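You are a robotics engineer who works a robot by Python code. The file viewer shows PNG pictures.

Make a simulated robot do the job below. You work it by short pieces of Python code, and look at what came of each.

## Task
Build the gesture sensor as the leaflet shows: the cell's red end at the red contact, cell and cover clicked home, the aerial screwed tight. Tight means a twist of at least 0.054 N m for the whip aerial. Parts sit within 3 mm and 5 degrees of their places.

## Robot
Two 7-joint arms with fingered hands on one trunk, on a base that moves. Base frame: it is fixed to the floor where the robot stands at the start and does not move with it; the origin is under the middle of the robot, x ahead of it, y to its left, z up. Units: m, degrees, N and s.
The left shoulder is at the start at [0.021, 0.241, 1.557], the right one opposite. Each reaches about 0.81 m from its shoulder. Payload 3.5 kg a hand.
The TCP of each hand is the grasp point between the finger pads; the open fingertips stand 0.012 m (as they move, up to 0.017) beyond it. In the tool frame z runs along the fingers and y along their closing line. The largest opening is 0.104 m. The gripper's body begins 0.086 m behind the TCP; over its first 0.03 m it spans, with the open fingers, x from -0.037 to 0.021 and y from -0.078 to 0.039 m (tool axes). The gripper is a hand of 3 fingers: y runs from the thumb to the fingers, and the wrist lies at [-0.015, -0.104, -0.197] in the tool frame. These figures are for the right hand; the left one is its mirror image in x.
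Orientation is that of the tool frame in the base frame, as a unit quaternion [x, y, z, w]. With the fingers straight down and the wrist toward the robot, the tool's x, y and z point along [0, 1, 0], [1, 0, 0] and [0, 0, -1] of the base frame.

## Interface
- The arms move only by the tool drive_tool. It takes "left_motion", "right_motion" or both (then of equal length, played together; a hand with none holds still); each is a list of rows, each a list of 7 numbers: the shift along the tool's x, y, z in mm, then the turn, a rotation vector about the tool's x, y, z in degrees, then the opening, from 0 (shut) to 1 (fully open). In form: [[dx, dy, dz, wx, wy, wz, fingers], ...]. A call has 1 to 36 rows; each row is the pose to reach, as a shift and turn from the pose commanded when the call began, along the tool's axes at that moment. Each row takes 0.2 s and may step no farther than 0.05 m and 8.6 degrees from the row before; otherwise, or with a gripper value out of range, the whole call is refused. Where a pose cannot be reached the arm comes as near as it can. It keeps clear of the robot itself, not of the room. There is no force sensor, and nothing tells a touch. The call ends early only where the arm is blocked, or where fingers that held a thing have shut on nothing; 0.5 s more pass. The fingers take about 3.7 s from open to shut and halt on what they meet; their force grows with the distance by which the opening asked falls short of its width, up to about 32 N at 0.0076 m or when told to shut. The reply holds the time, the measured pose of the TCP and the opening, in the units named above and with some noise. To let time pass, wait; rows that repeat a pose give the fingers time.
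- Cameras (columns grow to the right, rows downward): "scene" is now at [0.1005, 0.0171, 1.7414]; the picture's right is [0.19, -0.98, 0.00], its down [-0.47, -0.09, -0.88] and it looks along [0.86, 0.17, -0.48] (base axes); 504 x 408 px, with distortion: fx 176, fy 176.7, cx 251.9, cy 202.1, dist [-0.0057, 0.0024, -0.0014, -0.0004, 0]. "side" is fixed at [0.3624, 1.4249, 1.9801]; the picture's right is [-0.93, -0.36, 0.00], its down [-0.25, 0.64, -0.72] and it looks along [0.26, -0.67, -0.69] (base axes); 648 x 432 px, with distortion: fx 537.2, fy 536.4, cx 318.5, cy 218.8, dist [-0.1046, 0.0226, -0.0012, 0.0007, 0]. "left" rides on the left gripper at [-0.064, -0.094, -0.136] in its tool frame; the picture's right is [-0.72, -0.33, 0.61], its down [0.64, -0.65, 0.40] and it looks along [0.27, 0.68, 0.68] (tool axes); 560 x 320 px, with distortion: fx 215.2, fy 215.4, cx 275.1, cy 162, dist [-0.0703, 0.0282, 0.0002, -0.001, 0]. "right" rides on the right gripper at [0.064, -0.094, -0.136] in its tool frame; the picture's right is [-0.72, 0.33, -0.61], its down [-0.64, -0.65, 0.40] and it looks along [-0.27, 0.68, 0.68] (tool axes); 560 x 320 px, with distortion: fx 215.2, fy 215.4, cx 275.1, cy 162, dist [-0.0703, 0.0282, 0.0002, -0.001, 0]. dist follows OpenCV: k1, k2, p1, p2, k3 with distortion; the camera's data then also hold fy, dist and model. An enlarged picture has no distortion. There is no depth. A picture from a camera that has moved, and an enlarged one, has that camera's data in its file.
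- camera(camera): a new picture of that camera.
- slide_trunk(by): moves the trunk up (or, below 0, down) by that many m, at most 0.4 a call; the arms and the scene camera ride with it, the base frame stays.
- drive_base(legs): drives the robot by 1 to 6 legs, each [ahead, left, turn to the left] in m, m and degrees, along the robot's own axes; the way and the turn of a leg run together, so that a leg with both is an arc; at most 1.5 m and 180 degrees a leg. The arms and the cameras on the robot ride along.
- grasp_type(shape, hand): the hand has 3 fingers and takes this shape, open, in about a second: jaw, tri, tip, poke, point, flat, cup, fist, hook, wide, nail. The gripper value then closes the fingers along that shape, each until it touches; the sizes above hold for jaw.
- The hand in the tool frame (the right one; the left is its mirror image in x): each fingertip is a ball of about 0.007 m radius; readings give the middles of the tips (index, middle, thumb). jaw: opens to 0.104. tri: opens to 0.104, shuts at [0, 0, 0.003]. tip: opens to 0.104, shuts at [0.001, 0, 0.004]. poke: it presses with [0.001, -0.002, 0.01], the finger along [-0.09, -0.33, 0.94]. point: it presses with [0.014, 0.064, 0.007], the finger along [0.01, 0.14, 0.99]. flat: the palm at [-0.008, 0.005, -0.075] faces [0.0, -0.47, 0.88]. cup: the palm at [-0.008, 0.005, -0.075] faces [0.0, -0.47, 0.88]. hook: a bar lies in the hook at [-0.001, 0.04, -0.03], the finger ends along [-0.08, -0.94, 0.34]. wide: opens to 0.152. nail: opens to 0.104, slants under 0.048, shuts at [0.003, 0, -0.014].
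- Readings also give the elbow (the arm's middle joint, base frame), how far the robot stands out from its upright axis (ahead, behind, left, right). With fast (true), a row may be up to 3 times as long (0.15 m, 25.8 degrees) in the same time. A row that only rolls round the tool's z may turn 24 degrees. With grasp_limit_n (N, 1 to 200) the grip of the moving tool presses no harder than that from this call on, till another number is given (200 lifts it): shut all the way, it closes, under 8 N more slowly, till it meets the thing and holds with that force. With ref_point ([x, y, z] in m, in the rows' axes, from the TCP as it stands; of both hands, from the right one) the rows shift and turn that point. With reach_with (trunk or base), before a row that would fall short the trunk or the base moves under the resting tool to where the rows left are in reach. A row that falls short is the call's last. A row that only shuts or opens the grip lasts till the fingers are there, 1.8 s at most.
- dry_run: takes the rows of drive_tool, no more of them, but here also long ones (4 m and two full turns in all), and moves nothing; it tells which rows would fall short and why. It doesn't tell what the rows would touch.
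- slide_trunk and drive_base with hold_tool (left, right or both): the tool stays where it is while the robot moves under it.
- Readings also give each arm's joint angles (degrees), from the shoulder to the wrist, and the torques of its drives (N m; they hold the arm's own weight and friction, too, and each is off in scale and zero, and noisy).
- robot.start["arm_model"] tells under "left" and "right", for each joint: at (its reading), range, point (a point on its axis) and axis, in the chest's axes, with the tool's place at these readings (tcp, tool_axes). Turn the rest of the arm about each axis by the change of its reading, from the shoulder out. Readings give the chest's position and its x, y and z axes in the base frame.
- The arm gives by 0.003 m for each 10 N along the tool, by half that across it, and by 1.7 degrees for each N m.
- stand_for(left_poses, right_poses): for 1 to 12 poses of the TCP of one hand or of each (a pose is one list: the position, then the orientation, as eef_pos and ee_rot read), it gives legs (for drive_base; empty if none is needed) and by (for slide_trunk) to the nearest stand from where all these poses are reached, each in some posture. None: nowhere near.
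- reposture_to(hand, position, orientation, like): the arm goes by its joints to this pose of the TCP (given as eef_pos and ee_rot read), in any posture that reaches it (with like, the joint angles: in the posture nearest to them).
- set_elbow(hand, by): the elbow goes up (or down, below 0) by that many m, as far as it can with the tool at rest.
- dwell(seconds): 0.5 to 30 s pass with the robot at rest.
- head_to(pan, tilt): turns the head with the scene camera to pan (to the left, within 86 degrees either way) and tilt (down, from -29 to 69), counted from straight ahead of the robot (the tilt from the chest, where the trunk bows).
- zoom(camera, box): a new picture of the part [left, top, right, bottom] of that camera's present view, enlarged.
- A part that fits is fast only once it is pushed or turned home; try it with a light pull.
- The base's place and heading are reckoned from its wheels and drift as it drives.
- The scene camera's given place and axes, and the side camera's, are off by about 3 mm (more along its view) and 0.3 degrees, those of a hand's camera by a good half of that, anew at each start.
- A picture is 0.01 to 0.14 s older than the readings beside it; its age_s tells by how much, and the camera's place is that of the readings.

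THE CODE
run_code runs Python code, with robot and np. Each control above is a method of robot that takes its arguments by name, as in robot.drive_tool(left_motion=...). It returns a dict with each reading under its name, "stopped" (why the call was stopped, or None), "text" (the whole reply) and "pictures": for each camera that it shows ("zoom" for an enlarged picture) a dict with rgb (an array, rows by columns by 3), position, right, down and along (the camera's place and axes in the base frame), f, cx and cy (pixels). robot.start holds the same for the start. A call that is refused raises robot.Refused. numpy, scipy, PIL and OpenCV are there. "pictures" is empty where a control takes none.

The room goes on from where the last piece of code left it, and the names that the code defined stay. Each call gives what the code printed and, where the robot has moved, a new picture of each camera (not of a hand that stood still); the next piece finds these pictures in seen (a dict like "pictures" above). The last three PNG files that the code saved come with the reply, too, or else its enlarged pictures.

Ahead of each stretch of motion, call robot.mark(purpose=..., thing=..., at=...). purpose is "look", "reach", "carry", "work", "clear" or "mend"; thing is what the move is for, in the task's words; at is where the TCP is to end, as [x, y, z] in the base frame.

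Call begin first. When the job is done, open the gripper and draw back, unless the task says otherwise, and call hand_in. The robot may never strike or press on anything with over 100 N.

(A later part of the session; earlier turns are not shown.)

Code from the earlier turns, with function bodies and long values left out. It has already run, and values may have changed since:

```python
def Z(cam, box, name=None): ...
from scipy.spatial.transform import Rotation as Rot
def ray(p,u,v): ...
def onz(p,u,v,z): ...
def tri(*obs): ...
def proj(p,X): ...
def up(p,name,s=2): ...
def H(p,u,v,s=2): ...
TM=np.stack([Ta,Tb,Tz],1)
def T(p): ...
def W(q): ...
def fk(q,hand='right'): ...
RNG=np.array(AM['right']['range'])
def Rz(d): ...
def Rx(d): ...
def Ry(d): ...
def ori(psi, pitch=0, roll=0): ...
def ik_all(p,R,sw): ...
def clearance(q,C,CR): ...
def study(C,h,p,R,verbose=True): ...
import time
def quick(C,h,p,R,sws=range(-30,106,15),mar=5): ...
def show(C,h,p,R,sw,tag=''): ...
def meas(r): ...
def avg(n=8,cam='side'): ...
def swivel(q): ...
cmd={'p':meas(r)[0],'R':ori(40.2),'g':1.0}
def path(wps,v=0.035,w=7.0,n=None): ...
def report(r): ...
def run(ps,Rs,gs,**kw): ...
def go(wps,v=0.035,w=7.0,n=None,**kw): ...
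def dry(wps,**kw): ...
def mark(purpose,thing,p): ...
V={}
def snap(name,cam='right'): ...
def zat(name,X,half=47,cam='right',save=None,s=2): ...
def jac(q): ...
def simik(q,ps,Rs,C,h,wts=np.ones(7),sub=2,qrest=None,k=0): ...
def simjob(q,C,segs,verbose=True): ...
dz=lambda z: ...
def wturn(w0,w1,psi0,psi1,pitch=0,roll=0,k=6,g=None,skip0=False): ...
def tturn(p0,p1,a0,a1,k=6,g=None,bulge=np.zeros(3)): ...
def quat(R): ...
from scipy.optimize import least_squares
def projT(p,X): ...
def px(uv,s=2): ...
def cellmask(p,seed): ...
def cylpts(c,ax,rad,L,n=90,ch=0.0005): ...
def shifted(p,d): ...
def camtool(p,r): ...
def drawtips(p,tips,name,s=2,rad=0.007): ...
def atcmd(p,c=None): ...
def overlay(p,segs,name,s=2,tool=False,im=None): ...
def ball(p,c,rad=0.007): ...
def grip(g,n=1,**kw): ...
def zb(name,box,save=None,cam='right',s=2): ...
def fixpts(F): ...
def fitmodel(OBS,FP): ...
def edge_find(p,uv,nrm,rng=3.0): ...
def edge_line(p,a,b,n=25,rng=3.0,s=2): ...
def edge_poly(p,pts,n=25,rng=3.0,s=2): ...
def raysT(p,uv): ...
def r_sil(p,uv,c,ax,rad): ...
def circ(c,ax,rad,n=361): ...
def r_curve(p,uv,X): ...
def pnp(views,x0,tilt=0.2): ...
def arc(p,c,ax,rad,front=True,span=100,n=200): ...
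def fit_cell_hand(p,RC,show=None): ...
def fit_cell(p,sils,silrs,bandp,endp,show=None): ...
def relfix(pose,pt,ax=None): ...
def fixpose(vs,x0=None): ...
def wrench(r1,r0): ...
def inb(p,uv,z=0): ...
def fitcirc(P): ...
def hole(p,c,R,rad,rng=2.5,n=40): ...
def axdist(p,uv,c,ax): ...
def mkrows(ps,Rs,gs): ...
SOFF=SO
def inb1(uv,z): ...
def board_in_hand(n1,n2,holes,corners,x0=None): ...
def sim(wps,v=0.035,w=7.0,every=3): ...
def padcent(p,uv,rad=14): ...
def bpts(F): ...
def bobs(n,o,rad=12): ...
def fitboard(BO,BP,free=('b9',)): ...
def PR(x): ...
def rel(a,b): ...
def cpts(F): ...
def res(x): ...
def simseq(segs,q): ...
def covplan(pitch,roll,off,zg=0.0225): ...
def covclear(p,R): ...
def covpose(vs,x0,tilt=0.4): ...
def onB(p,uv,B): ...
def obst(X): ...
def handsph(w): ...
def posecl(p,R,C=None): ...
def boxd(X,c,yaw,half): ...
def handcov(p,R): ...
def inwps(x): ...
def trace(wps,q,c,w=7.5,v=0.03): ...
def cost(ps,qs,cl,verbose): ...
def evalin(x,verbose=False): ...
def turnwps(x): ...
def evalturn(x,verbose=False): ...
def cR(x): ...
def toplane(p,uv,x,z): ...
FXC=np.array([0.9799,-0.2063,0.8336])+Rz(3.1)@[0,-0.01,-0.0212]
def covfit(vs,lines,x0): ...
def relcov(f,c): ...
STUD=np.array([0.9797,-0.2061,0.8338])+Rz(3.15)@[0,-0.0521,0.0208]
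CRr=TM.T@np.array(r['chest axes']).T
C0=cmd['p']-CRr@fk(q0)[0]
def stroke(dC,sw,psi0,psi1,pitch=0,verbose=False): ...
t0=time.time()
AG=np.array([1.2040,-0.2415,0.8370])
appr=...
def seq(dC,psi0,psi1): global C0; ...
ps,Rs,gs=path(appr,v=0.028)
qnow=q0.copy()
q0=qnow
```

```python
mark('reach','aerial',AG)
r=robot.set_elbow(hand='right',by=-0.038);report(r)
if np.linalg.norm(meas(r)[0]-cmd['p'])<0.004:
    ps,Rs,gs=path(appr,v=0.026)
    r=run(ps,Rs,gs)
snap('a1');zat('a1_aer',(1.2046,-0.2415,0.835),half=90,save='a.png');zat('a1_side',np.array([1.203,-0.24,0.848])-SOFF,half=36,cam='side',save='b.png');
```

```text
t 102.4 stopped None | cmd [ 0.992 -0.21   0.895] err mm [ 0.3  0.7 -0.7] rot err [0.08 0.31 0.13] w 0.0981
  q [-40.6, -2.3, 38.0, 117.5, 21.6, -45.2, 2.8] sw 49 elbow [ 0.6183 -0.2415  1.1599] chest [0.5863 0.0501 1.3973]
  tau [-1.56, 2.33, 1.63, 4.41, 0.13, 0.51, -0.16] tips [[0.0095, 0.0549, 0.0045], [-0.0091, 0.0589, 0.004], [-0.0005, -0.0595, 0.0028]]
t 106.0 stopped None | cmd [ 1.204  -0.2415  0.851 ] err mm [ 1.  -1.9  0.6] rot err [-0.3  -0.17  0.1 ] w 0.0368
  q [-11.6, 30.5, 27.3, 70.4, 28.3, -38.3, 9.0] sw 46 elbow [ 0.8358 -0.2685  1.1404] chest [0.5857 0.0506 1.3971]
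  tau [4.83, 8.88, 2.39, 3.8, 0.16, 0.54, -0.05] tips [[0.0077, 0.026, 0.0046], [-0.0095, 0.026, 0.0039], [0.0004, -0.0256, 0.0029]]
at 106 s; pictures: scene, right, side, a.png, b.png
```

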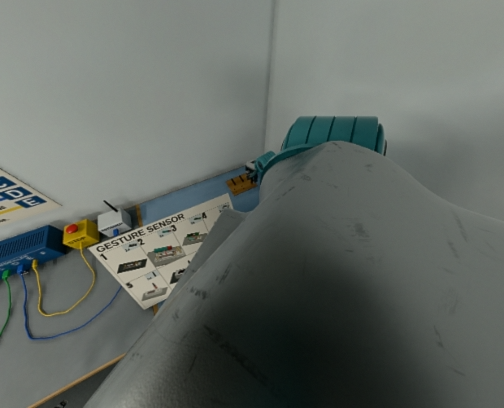

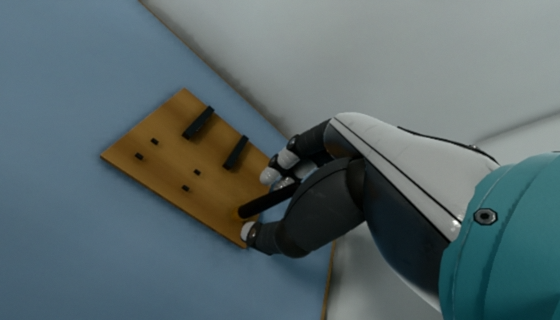

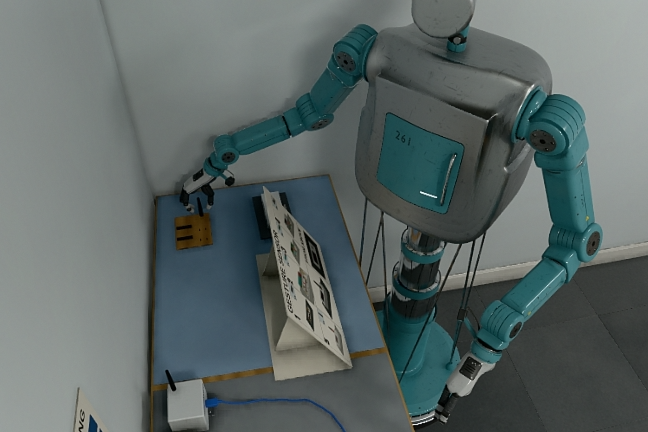

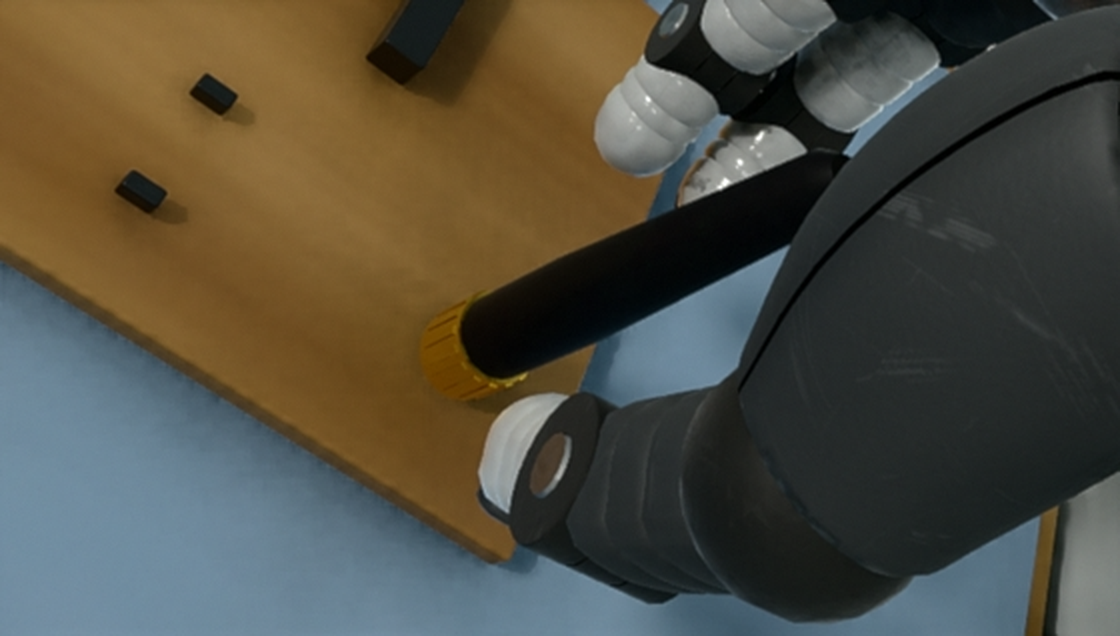

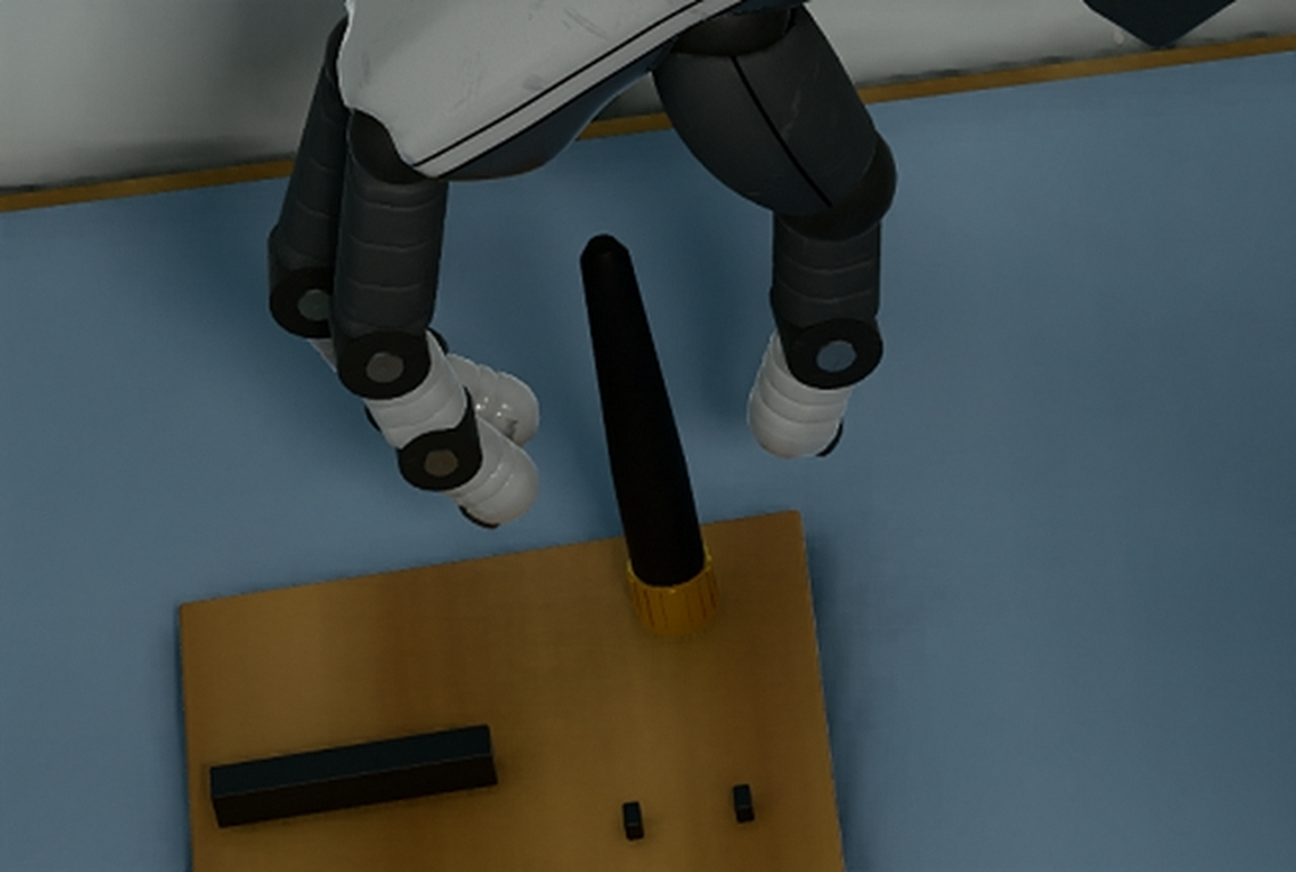

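```python
pa1=atcmd(V['a1_aer']);ps1=shifted(V['a1_side'],SOFF)
sil=np.vstack([edge_line(pa1,(505,285),(565,255),15),edge_line(pa1,(540,365),(600,340),15)]);ring=edge_poly(pa1,[(472,303),(461,330),(470,360),(492,377),(512,376)],rng=2.5)
sils=np.vstack([edge_line(ps1,(615,475),(627,550),15),edge_line(ps1,(690,470),(704,545),15)])
ZA=np.array([0,0,1.])
s=least_squares(lambda x:np.concatenate([r_sil(pa1,sil,x[:3],ZA,x[3]),r_curve(pa1,ring,arc(pa1,x[:3],ZA,x[3])),r_sil(ps1,sils,x[:3],ZA,x[3])]),[1.2046,-0.2415,0.816,0.0065],x_scale='jac',loss='soft_l1');print(s.x,np.std(s.fun))
AX=s.x[:3].copy()
if np.linalg.norm(AX-[1.2046,-0.2415,0.816])<0.004:
    AG=np.array([AX[0]-0.0022,AX[1]+0.0006,0.8350]);print(AG)
    r=go([(AG,None,0.21)],v=0.008)
    r=grip(0,1,grasp_limit_n=7)
    AB=[215,165,335,235]
    zb('a2_aer',AB,'a.png');zat('a2_side',np.array([1.203,-0.24,0.848])-SOFF,half=36,cam='side',save='b.png');
```

```text
[ 1.2045 -0.2386  0.8182  0.0064] 0.37903636701508603
[ 1.2023 -0.238   0.835 ]
t 107.4 stopped None | cmd [ 1.2023 -0.238   0.835 ] err mm [-0.7  0.7 -1.1] rot err [-0.3  -0.17  0.1 ] w 0.0216
  q [-9.8, 29.7, 25.9, 66.5, 27.9, -35.3, 8.1] sw 46 elbow [ 0.8416 -0.2602  1.141 ] chest [0.5858 0.0505 1.3971]
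  tau [4.66, 9.69, 2.0, 2.79, 0.31, 0.64, -0.16] tips [[0.009, 0.0179, 0.004], [-0.0084, 0.0182, 0.0046], [-0.0001, -0.0185, 0.0029]]
t 109.0 stopped None | cmd [ 1.2023 -0.238   0.835 ] err mm [-0.6  0.2 -1. ] rot err [-0.3  -0.17  0.1 ] w 0.0026
  q [-9.8, 29.7, 25.9, 66.5, 27.8, -35.3, 8.1] sw 46 elbow [ 0.8416 -0.2602  1.141 ] chest [0.5858 0.0505 1.3971]
  tau [4.98, 7.97, 2.09, 3.23, 0.26, 0.55, -0.14] tips [[0.0092, 0.0069, 0.0045], [-0.0095, 0.0106, 0.0054], [0.0003, -0.0109, 0.0029]]
at 109 s; pictures: scene, right, side, a.png, b.png
```

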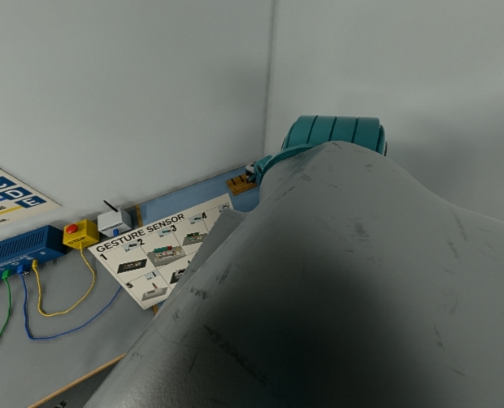

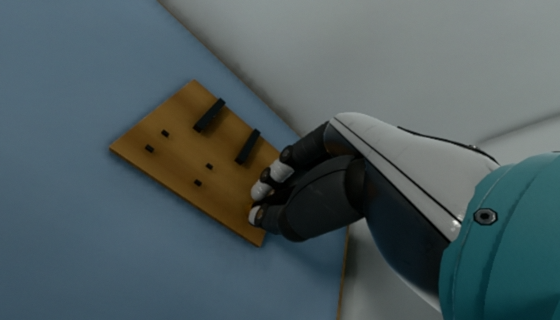

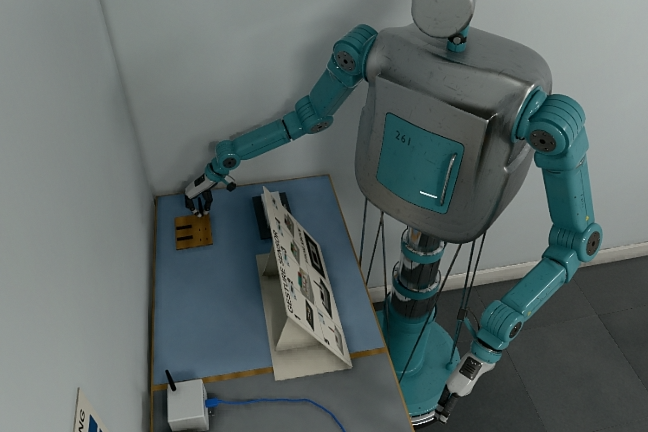

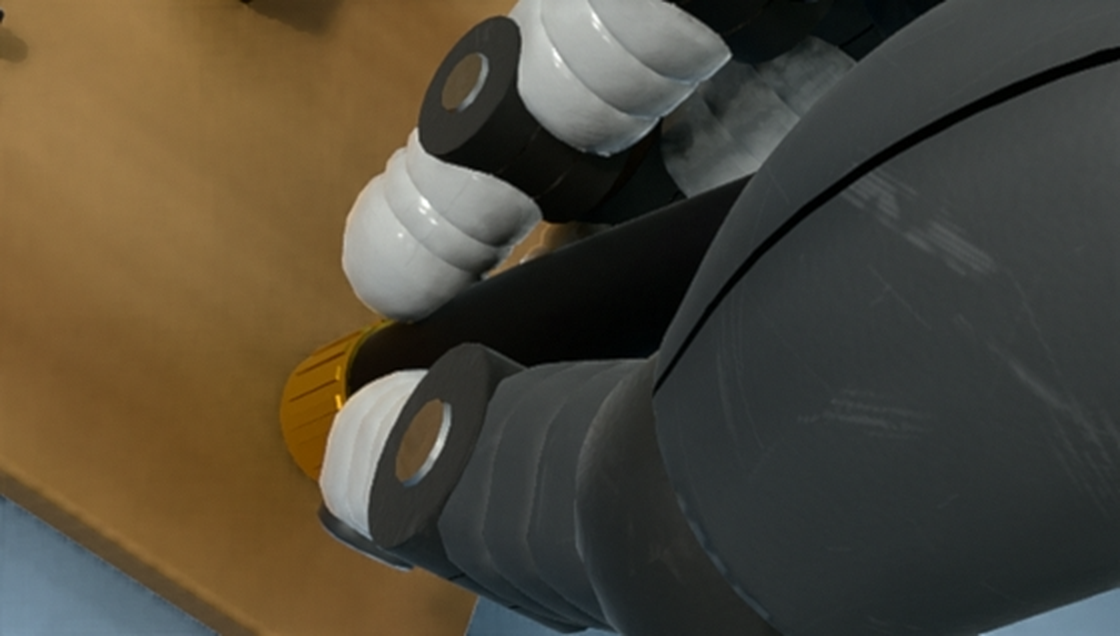

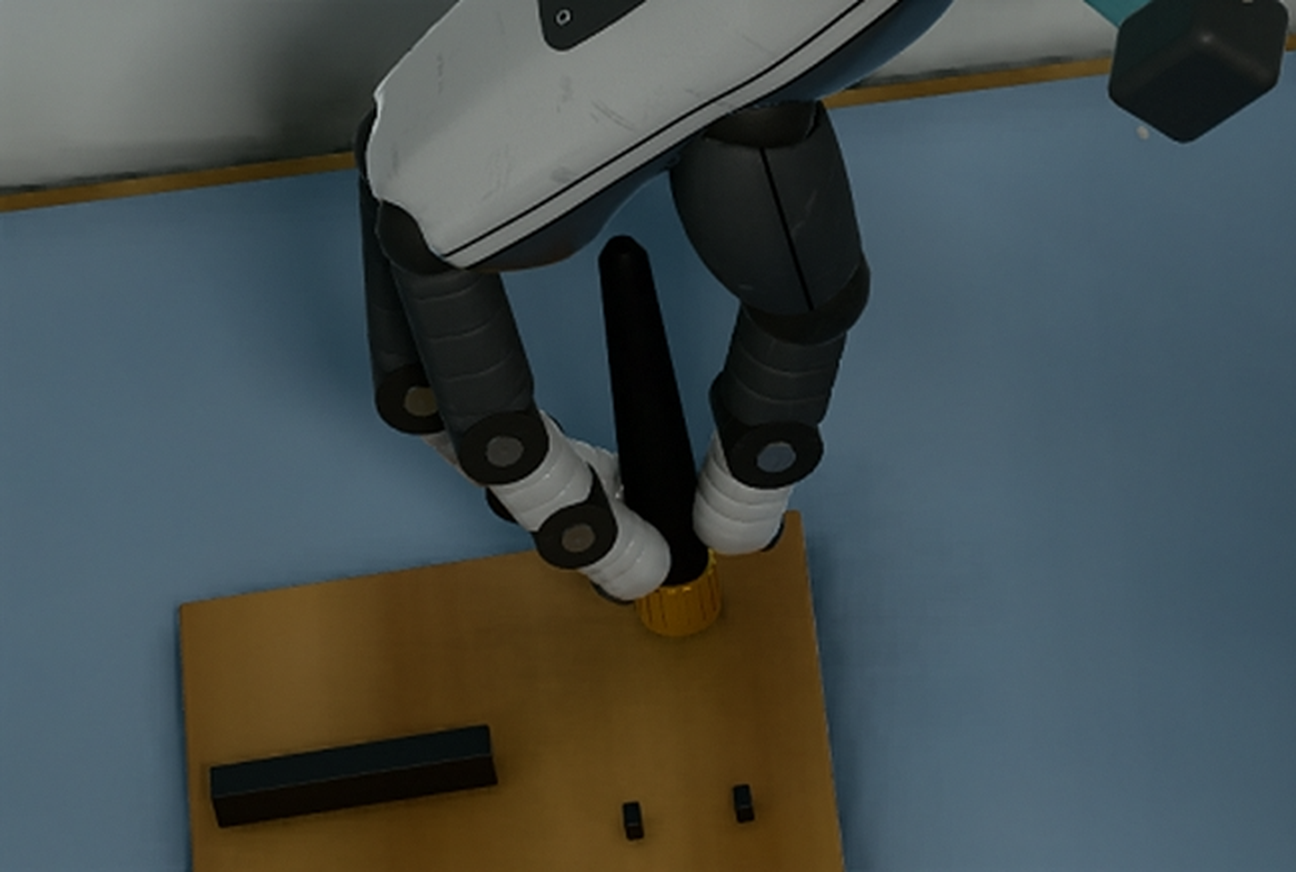

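```python
mark('carry','aerial',STUD+dz(0.028))
r=run([AG+dz(z) for z in (0.002,0.007,0.014,0.022,0.028)],[cmd['R']]*5,[0]*5)
zb('a3_aer',AB,'c.png')
if not r['stopped']:
    r=robot.slide_trunk(by=0.04);cmd['p']=cmd['p']+dz(0.04);report(r)
zb('a4_aer',AB,'a.png');zat('a4_side',cmd['p']+dz(0.013)-SOFF,half=36,cam='side',save='b.png');
```

```text
t 110.4 stopped None | cmd [ 1.2023 -0.238   0.863 ] err mm [0.3 0.4 0.4] rot err [-0.3  -0.17  0.1 ] w 0.0018
  q [-12.8, 30.0, 28.1, 74.1, 27.1, -40.7, 10.6] sw 46 elbow [ 0.8278 -0.2683  1.1409] chest [0.5857 0.0505 1.3971]
  tau [3.92, 9.62, 2.4, 3.89, 0.3, 0.56, -0.11] tips [[0.0092, 0.0069, 0.0045], [-0.0078, 0.0099, 0.0046], [0.0003, -0.0109, 0.0029]]
t 111.5 stopped None | cmd [ 1.2023 -0.238   0.903 ] err mm [-0.9 -0.  -1.1] rot err [-0.3  -0.17  0.1 ] w 0.0018
  q [-13.3, 31.1, 26.5, 73.7, 27.0, -40.3, 12.5] sw 48 elbow [ 0.831  -0.2727  1.187 ] chest [0.5841 0.0505 1.4362]
  tau [4.48, 8.59, 2.3, 3.9, 0.3, 0.59, -0.1] tips [[0.0092, 0.0069, 0.0045], [-0.0078, 0.0099, 0.0046], [0.0003, -0.0109, 0.0029]]
at 111 s; pictures: scene, right, left, side, c.png, a.png, b.png
```

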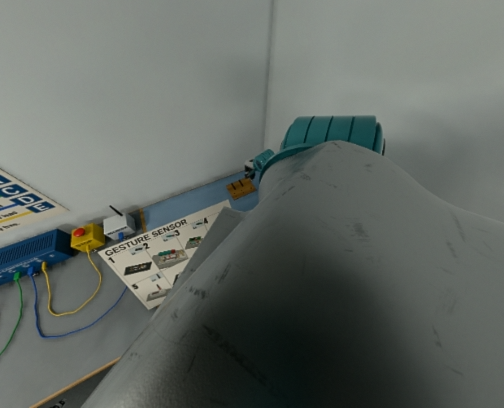

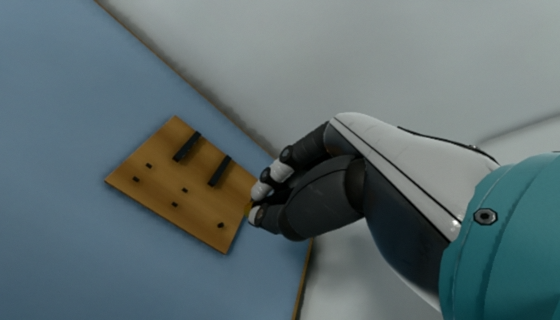

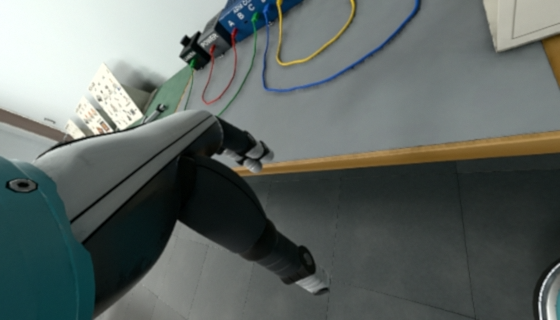

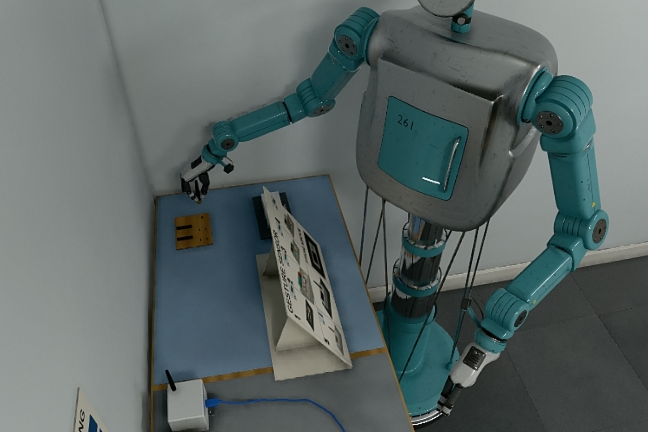

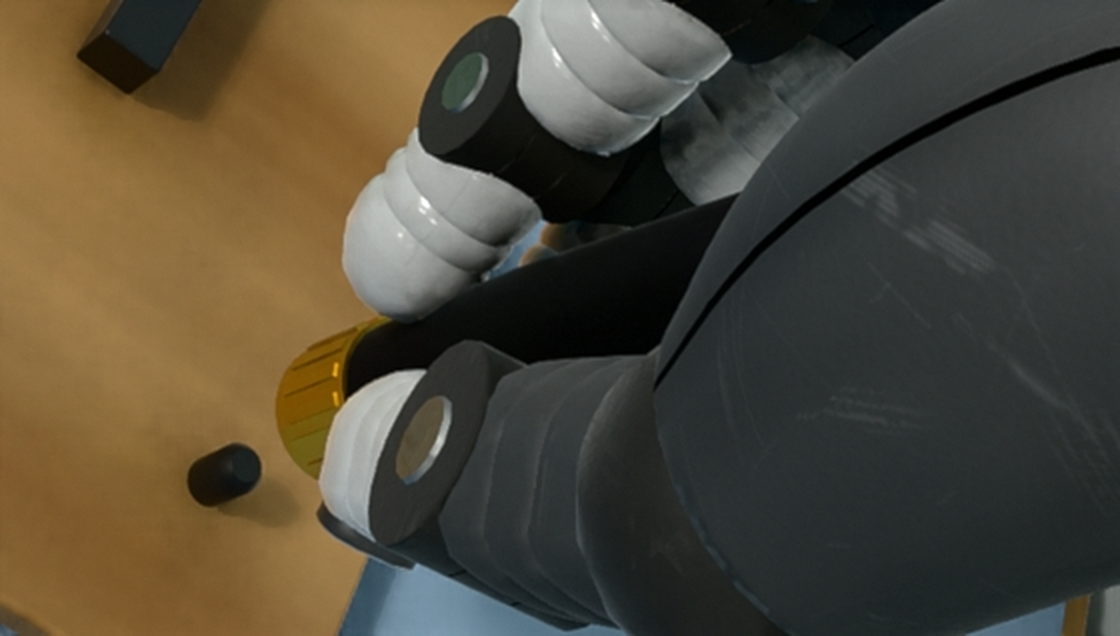

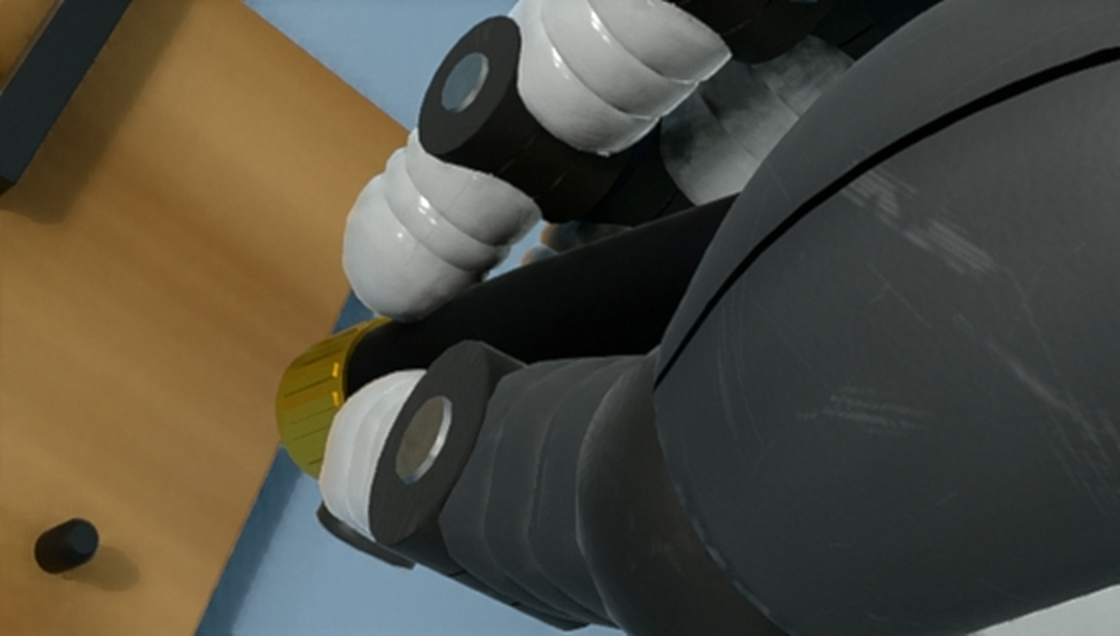

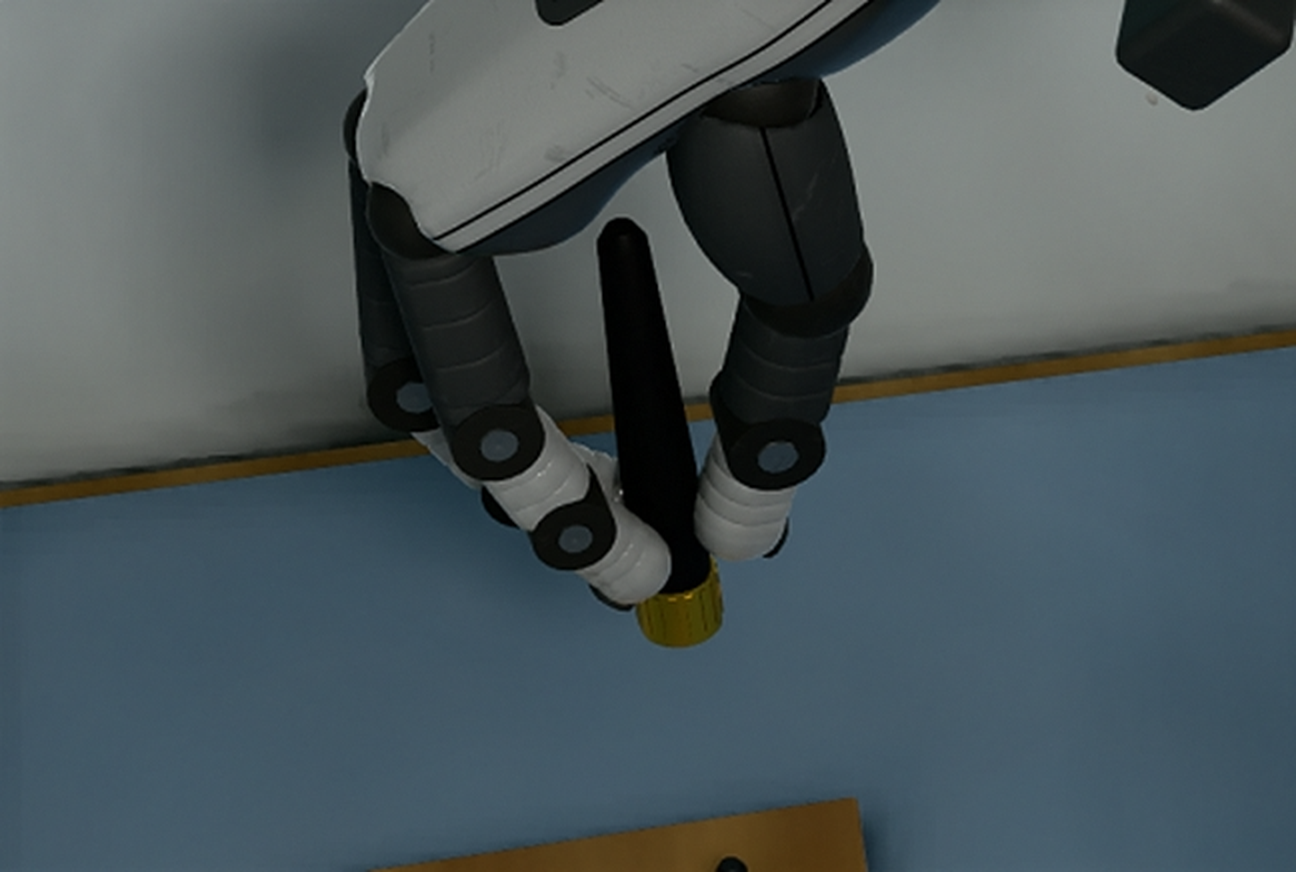

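```python
def r_prof(p,uv,c,ax,A):
    o,d=raysT(p,uv);n=np.cross(d,ax);nn=np.linalg.norm(n,axis=1);n/=nn[:,None];dist=np.abs(n@(c-o))
    w=o-c;b=d@ax;h=(w@ax-b*(d@w))/(1-b*b)
    rad=np.where(h<0.037,A['r'],A['r']+(h-0.037)*(A['rt']-A['r'])/0.048)
    return (dist-rad)*p['f']/np.linalg.norm(c-o)
def aer_res(c,ax,A,ph,Eh,ps=None,Es=None):
    out=[r_prof(ph,Eh['sil'],c,ax,A),r_curve(ph,Eh['ring'],arc(ph,c+ax*A['hn'],ax,A['r'])),r_curve(ph,Eh['bot'],arc(ph,c,ax,A['rn']))]
    if ps is not None: out+=[r_prof(ps,Es['sil'],c,ax,A),r_curve(ps,Es['bot'],arc(ps,c,ax,A['rn'])),3*(projT(ps,c+ax*A['ht'])[0]-px(Es['top']))]
    return np.concatenate(out)
E1h={'sil':np.vstack([sil,edge_line(pa1,(610,235),(790,162)),edge_line(pa1,(630,326),(780,251))]),'ring':ring,'bot':edge_poly(pa1,[(432,322),(421,345),(426,375),(445,395),(465,401)],rng=2)}
E1s={'sil':np.vstack([sils,edge_line(ps1,(583,275),(609,440)),edge_line(ps1,(633,272),(682,440))]),'bot':edge_poly(ps1,[(640,620),(655,632),(678,636),(700,629),(713,615)],rng=1.5),'top':(604,236)}
AK=['r','rt','rn','hn','ht']
s=least_squares(lambda x:np.r_[aer_res(x[:3],ZA,dict(zip(AK,x[3:8])),pa1,E1h,shifted(ps1,x[8:]),E1s),x[8:]/[0.0003,0.002,0.002]],[1.2045,-0.2386,0.806,0.0064,0.0042,0.007,0.012,0.094,0,0,0],x_scale='jac',loss='soft_l1',f_scale=0.5)
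print(s.x,np.std(s.fun));AE=dict(zip(AK,s.x[3:8]));so1=s.x[8:].copy()
pa4=atcmd(V['a4_aer']);ps4=shifted(V['a4_side'],SOFF+so1)
E4h={'sil':np.vstack([edge_line(pa4,(440,306),(520,266),20),edge_line(pa4,(530,263),(555,253),6),edge_line(pa4,(695,206),(732,195),10)]),'ring':edge_poly(pa4,[(385,324),(362,340),(349,365),(346,392)],rng=2.5),'bot':edge_poly(pa4,[(300,357),(283,378),(276,410),(284,444),(305,472)],rng=2.5)}
E4s={'sil':np.vstack([edge_line(ps4,(599,260),(615,440)),edge_line(ps4,(651,255),(695,465))]),'bot':edge_poly(ps4,[(643,632),(658,643),(680,647),(703,641),(718,627)],rng=2),'top':(622,218)}
def fit_aer(ph,Eh,ps=None,Es=None,x0=None,prior=None):
    c=ph['cmd']
    def f(x):
        ax=np.array([x[3],x[4],-1.]);ax/=np.linalg.norm(ax)
        o=aer_res(c['p']+c['R']@x[:3],c['R']@ax,AE,ph,Eh,None if ps is None else shifted(ps,x[5:]),Es)
        return np.r_[o,x[5:]/0.0007,[] if prior is None else (x[:5]-x0[:5])/prior]
    s=least_squares(f,np.r_[0,0.002,0.029,0,0,0,0,0] if x0 is None else np.r_[x0[:5],0,0,0],x_scale='jac',loss='soft_l1',f_scale=0.7)
    print('nut',s.x[:3]*1000,'lean',np.degrees(s.x[3:5]),'side off',s.x[5:]*1000,np.std(s.fun));return s.x
xa=fit_aer(pa4,E4h,ps4,E4s)
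ax=np.r_[xa[3:5],-1];ax/=np.linalg.norm(ax);print('axis at the tips',(xa[:3]+ax*0.0245)*1000)
cw=cmd['p']+cmd['R']@xa[:3];aw=cmd['R']@ax
overlay(pa4,[circ(cw,aw,AE['rn']),circ(cw+aw*AE['hn'],aw,AE['r']),circ(cw+aw*0.037,aw,AE['r']),circ(cw+aw*0.061,aw,(AE['r']+AE['rt'])/2)],'a.png');
```

```text
[ 1.2049 -0.239   0.805   0.0064  0.004   0.0066  0.0124  0.0888  0.0002  0.0014 -0.001 ] 0.609482853310885
nut [-1.5836  4.7618 32.2855] lean [-1.4688 -2.161 ] side off [ 2.6492 -0.054   0.2055] 0.7550148141022102
axis at the tips [-2.211   3.8387  7.811 ]
at 111 s; pictures: a.png
```

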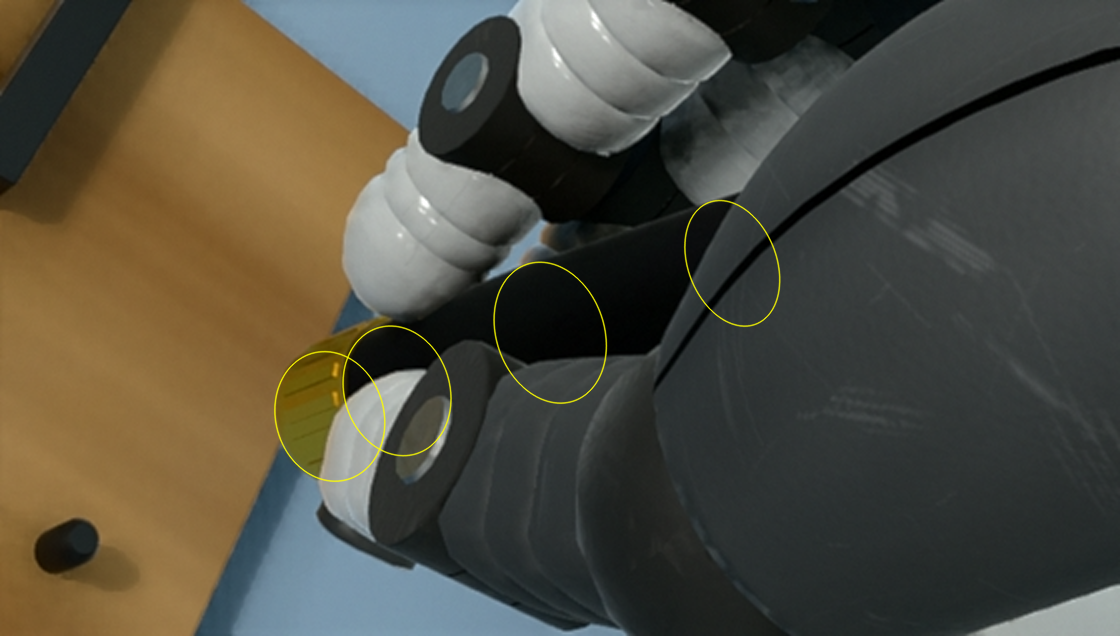

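```python
xa=fit_aer(pa4,E4h,ps4,E4s,x0=np.array([0,0.002,0.0298,0,0]),prior=np.array([1,1,0.00003,1,1]))
aax=np.r_[xa[3:5],-1];aax/=np.linalg.norm(aax);an=xa[:3].copy();print('axis at the tips',(an+aax*0.0255)*1000)
def align(a,b):
    v=np.cross(a,b);return Rot.from_rotvec(v/np.linalg.norm(v)*np.arctan2(np.linalg.norm(v),a@b)).as_matrix()
def aerpose(nut,psi):
    R=ori(psi)@align(aax,np.array([0,0,-1.]));return np.array(nut)-R@an,R
dC=np.array([-0.12,0.06,0]);leg=Rz(40.0).T@dC
b0=np.array(r['robot x, y, heading']);ch0=T(r['chest position'])
r=robot.drive_base(legs=[[float(leg[0]),float(leg[1]),0]])
b1=np.array(r['robot x, y, heading']);print(b0,b1,T(np.r_[(b1-b0)[:2],0]),T(r['chest position'])-ch0)
dR=Rz(b1[2]-b0[2]);cmd['p']=T(np.r_[b1[:2],0])+dR@(cmd['p']-T(np.r_[b0[:2],0]));cmd['R']=dR@cmd['R'];report(r)
HAND=handsph(0.01)
p_,R_=aerpose(STUD+dz(0.02),25)
wps=[(p_,R_,None)];sim(wps,v=0.02,w=4,every=2)
zb('a5_aer',AB,'a.png');zat('a5_side',cmd['p']+dz(0.013)-SOFF,half=36,cam='side',save='b.png');
```

```text
nut [-0.7021  3.3237 29.8013] lean [-1.4644 -2.245 ] side off [ 1.2511 -0.2675  1.7431] 0.7252986668273506
axis at the tips [-1.3532  2.3256  4.3292]
[ 0.4652  0.3436 72.3   ] [ 0.3339  0.3333 71.9   ] [-0.1168  0.0608  0.    ] [-0.123   0.0579  0.0009]
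t 113.4 stopped None | cmd [ 1.0835 -0.1815  0.903 ] err mm [-4.5  2.7 -0.3] rot err [-0.3  -0.17  0.5 ] w 0.0018
  q [-13.3, 31.1, 26.5, 73.8, 27.0, -40.3, 12.4] sw 48 elbow [ 0.7131 -0.215   1.1898] chest [0.4611 0.1084 1.4371]
  tau [4.42, 9.24, 2.08, 3.18, 0.18, 0.62, -0.09] tips [[0.0092, 0.0069, 0.0045], [-0.0078, 0.0099, 0.0046], [0.0003, -0.0109, 0.0029]]
0 [ 1.0786 -0.1851  0.9031] [-15  31  27  74  29 -40  11] sw 50 [0.122 0.237 0.053]
2 [ 1.0539 -0.2033  0.9034] [-23  34  27  77  39 -36   4] sw 60 [0.092 0.261 0.088]
4 [ 1.0243 -0.2251  0.9038] [-32  38  26  78  53 -31  -7] sw 73 [0.058 0.29  0.132]
6 [ 0.9948 -0.2468  0.9043] [-41  42  25  79  70 -26 -22] sw 87 [0.031 0.319 0.165]
8 [ 0.98   -0.2577  0.9045] [-44  42  26  78  80 -25 -33] sw 91 [0.021 0.334 0.171]
min [0.0214 0.2373 0.0532]
at 113 s; pictures: scene, right, left, side, a.png, b.png
```

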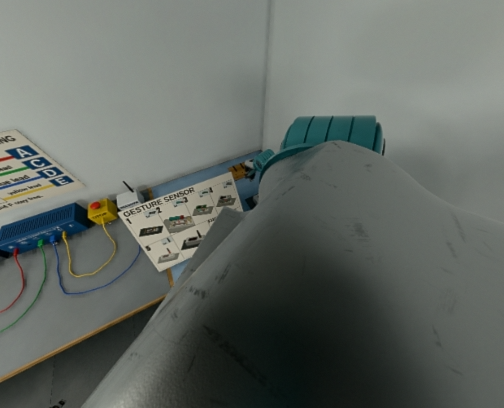

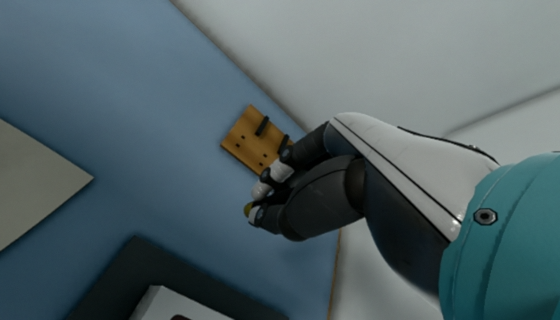

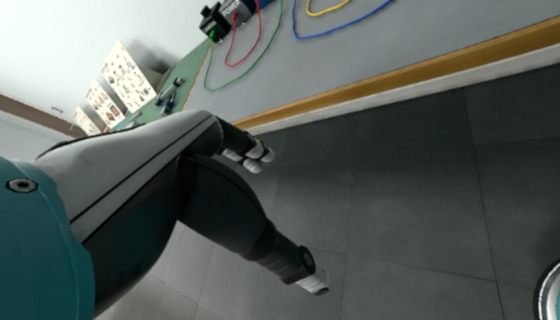

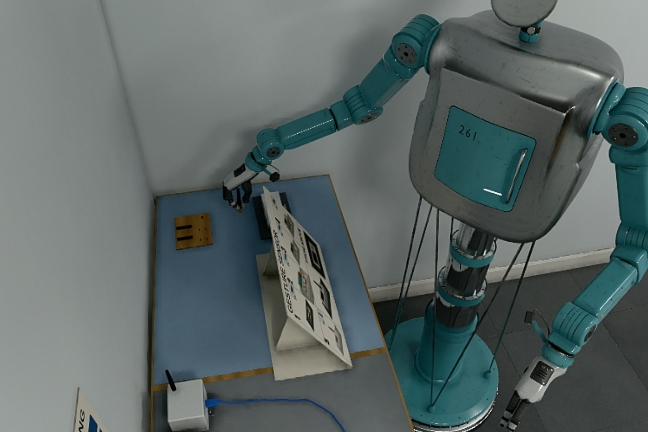

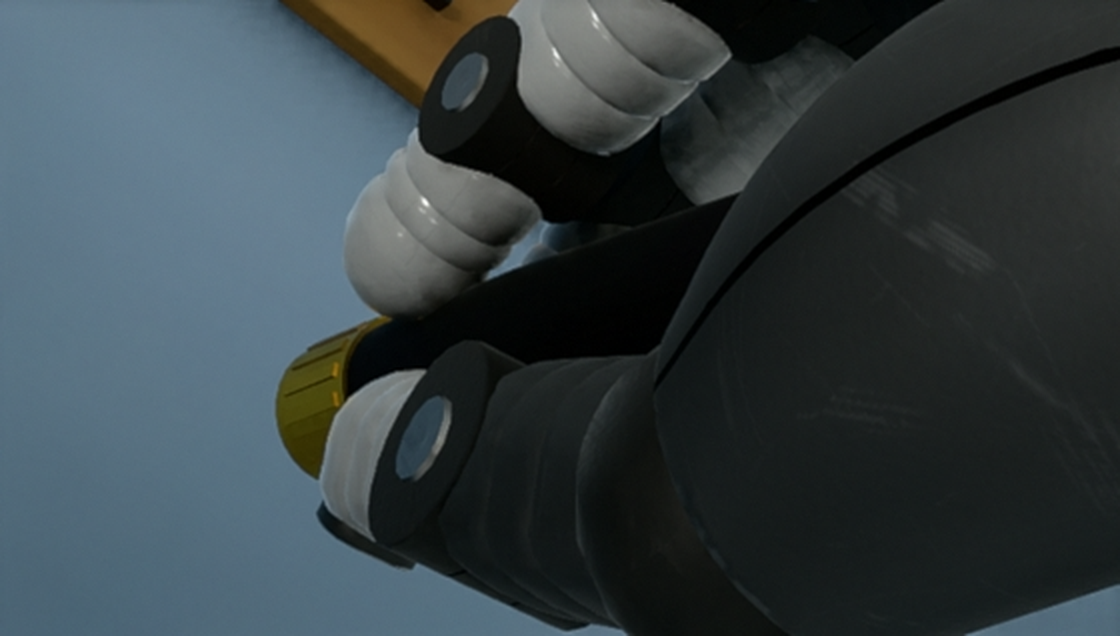

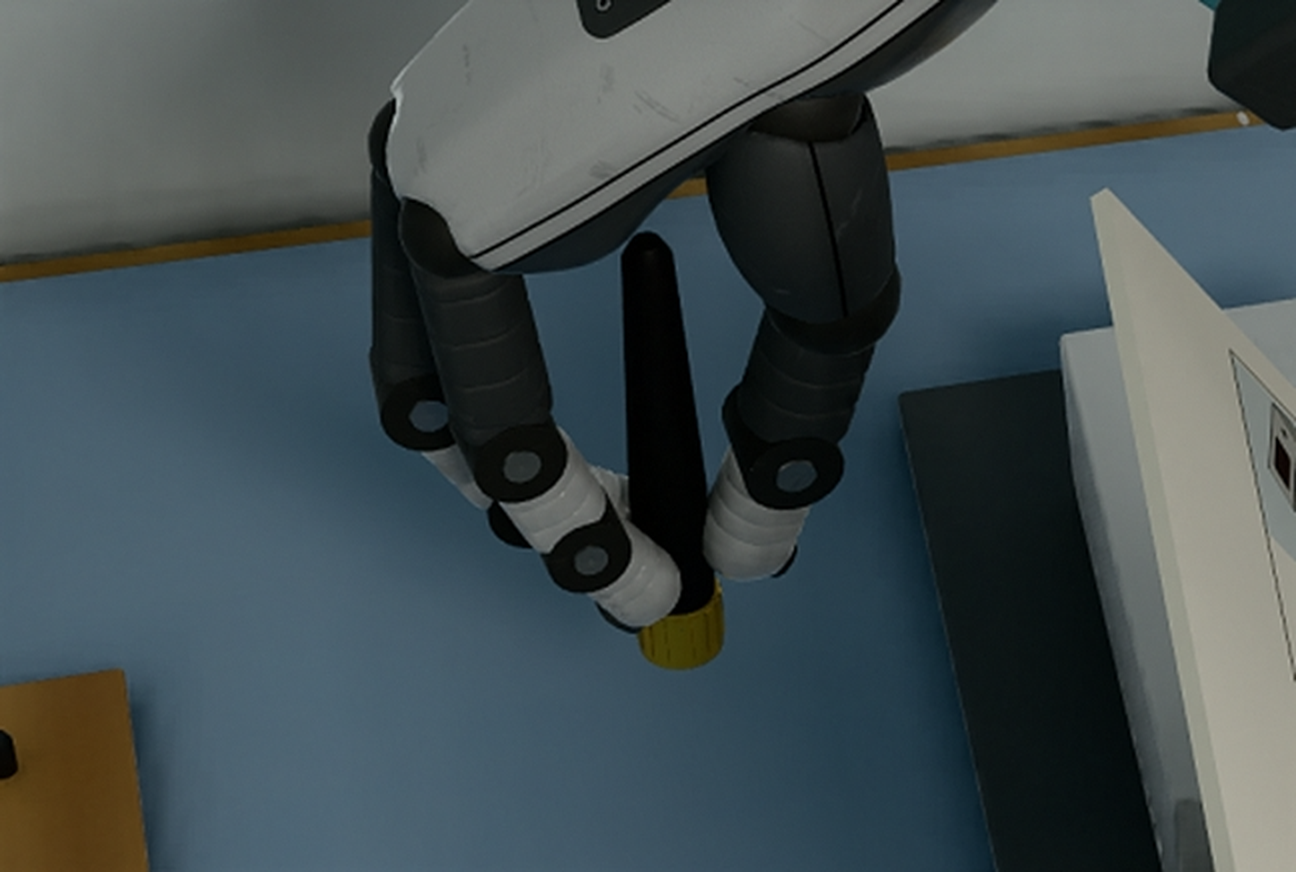

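```python
cmd['R']=dR.T@cmd['R'];cmd['p']=np.array([1.0795,-0.1795,0.903]);V['a5_side']['cmd']=dict(cmd)
nw=cmd['p']+cmd['R']@an
a=T(onz(*H(shifted(V['a5_side'],SOFF),681,637),nw[2]))-nw
c4_=V['a4_side']['cmd'];nw4=c4_['p']+c4_['R']@an;b=T(onz(*H(shifted(V['a4_side'],SOFF),680,617),nw4[2]))-nw4
print('drift',a-b);STUD2=STUD-(a-b);print(STUD2)
CRr=TM.T@np.array(r['chest axes']).T;qnow=np.array(r['right_joint angles']);C0=cmd['p']-CRr@fk(qnow)[0]
for sw in (None,35,25):
    q=qnow if sw is None else ik_all(CRr.T@(cmd['p']-C0),CRr.T@cmd['R'],sw)[0];c=dict(cmd)
    print(sw,(CRr@(fk(q)[2][3]-fk(qnow)[2][3])))
    for nm,wps in (('carry',[(*aerpose(STUD2+dz(0.02),30),None),(*aerpose(STUD2-dz(0.003),30),None)]),('screw',[(*aerpose(STUD2-dz(0.003),a),None) for a in np.linspace(30,-145,4)[1:]]),('back',[(*aerpose(STUD2-dz(0.003),a),None) for a in np.linspace(-145,30,4)[1:]])):
        ps,Rs,qs=trace(wps,q,c);q=qs[-1];c.update(p=ps[-1],R=Rs[-1]);m=np.minimum(qs-RNG[:,0],RNG[:,1]-qs).min(0)
        print('  ',nm,np.round(q).astype(int),'sw %.0f..%.0f'%(min(map(swivel,qs)),max(map(swivel,qs))),np.round(np.min([clearance(x,C0,CRr) for x in qs],0)*1000),'margin %.0f j%d'%(m.min(),m.argmin()+1),'maxstep',np.abs(np.diff(qs,axis=0)).max().round())
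```

```text
drift [0.0018 0.0031 0.    ]
[ 0.9808 -0.2612  0.8546]
None [0. 0. 0.]
   carry [-38  42  22  69  94 -27 -54] sw 52..94 [ 19. 248.  62.] margin 22 j1 maxstep 16.0
   screw [ 26  26  67  36 -43 -91 126] sw -19..97 [ 26. 246.  65.] margin 24 j1 maxstep 27.0
   back [-40  46  18  69 101 -23 -56] sw -18..103 [ 21. 246.  65.] margin 23 j1 maxstep 25.0
35 [-0.0054  0.029  -0.0169]
   carry [-32  34  34  69  81 -38 -55] sw 39..74 [ 39. 248.  62.] margin 29 j1 maxstep 12.0
   screw [ 30  25  76  36 -54 -88 124] sw -30..72 [ 42. 246.  60.] margin 26 j2 maxstep 15.0
   back [-34  35  31  69  83 -36 -55] sw -29..76 [ 39. 246.  60.] margin 26 j2 maxstep 14.0
25 [-0.006   0.0533 -0.0269]
   carry [-28  28  42  69  72 -45 -58] sw 29..61 [ 39. 248.  62.] margin 35 j1 maxstep 11.0
   screw [ 32  24  83  36 -62 -86 122] sw -38..59 [ 42. 246.  57.] margin 23 j2 maxstep 12.0
   back [-28  29  41  69  73 -44 -58] sw -38..60 [ 39. 246.  56.] margin 23 j2 maxstep 11.0
at 113 s; pictures: none, as the robot has not moved
```

```python
p_,R_=aerpose(STUD2+dz(0.015),30)
mark('carry','aerial',p_-dz(0.017))
r=robot.set_elbow(hand='right',by=-0.021);report(r)
wps=[(p_,R_,None)];qs=sim(wps,v=0.02,w=5,every=20)
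if swivel(qs[-1])<85:
    r=go(wps,v=0.02,w=5)
snap('a6');zb('a6_aer',AB,'a.png');zb('a6_cov',[110,130,300,270],'b.png');zb('a6_stud',[190,190,284,244],'c.png');
```

```text
t 114.1 stopped None | cmd [ 1.0795 -0.1795  0.903 ] err mm [-0.9  3.6 -0.1] rot err [-0.3  -0.17  0.1 ] w 0.0024
  q [-9.5, 25.3, 34.3, 73.8, 25.4, -43.6, 2.6] sw 36 elbow [ 0.7056 -0.1881  1.1696] chest [0.4609 0.1098 1.4371]
  tau [5.19, 8.41, 1.86, 3.77, 0.25, 0.47, -0.1] tips [[0.0094, 0.0084, 0.0041], [-0.009, 0.0085, 0.0049], [0.0003, -0.0109, 0.0029]]
0 [ 1.0747 -0.1834  0.9028] [-11  26  34  74  28 -43   1] sw 39 [0.148 0.241 0.054]
8 [ 0.9782 -0.261   0.8995] [-36  34  35  73  79 -39 -51] sw 73 [0.039 0.337 0.173]
min [0.0389 0.241  0.0536]
t 116.3 stopped None | cmd [ 0.9782 -0.261   0.8995] err mm [-0.   2.6  0.2] rot err [-0.35 -0.03  0.1 ] w 0.0029
  q [-35.8, 34.3, 35.3, 73.8, 78.3, -38.6, -50.2] sw 73 elbow [ 0.6543 -0.2834  1.2307] chest [0.4612 0.1094 1.4371]
  tau [0.25, 8.15, 3.19, 2.21, 0.45, 0.29, -0.06] tips [[0.0094, 0.0084, 0.0041], [-0.0092, 0.0094, 0.0046], [0.0003, -0.0109, 0.0029]]
at 116 s; pictures: scene, right, side, a.png, b.png, c.png
```

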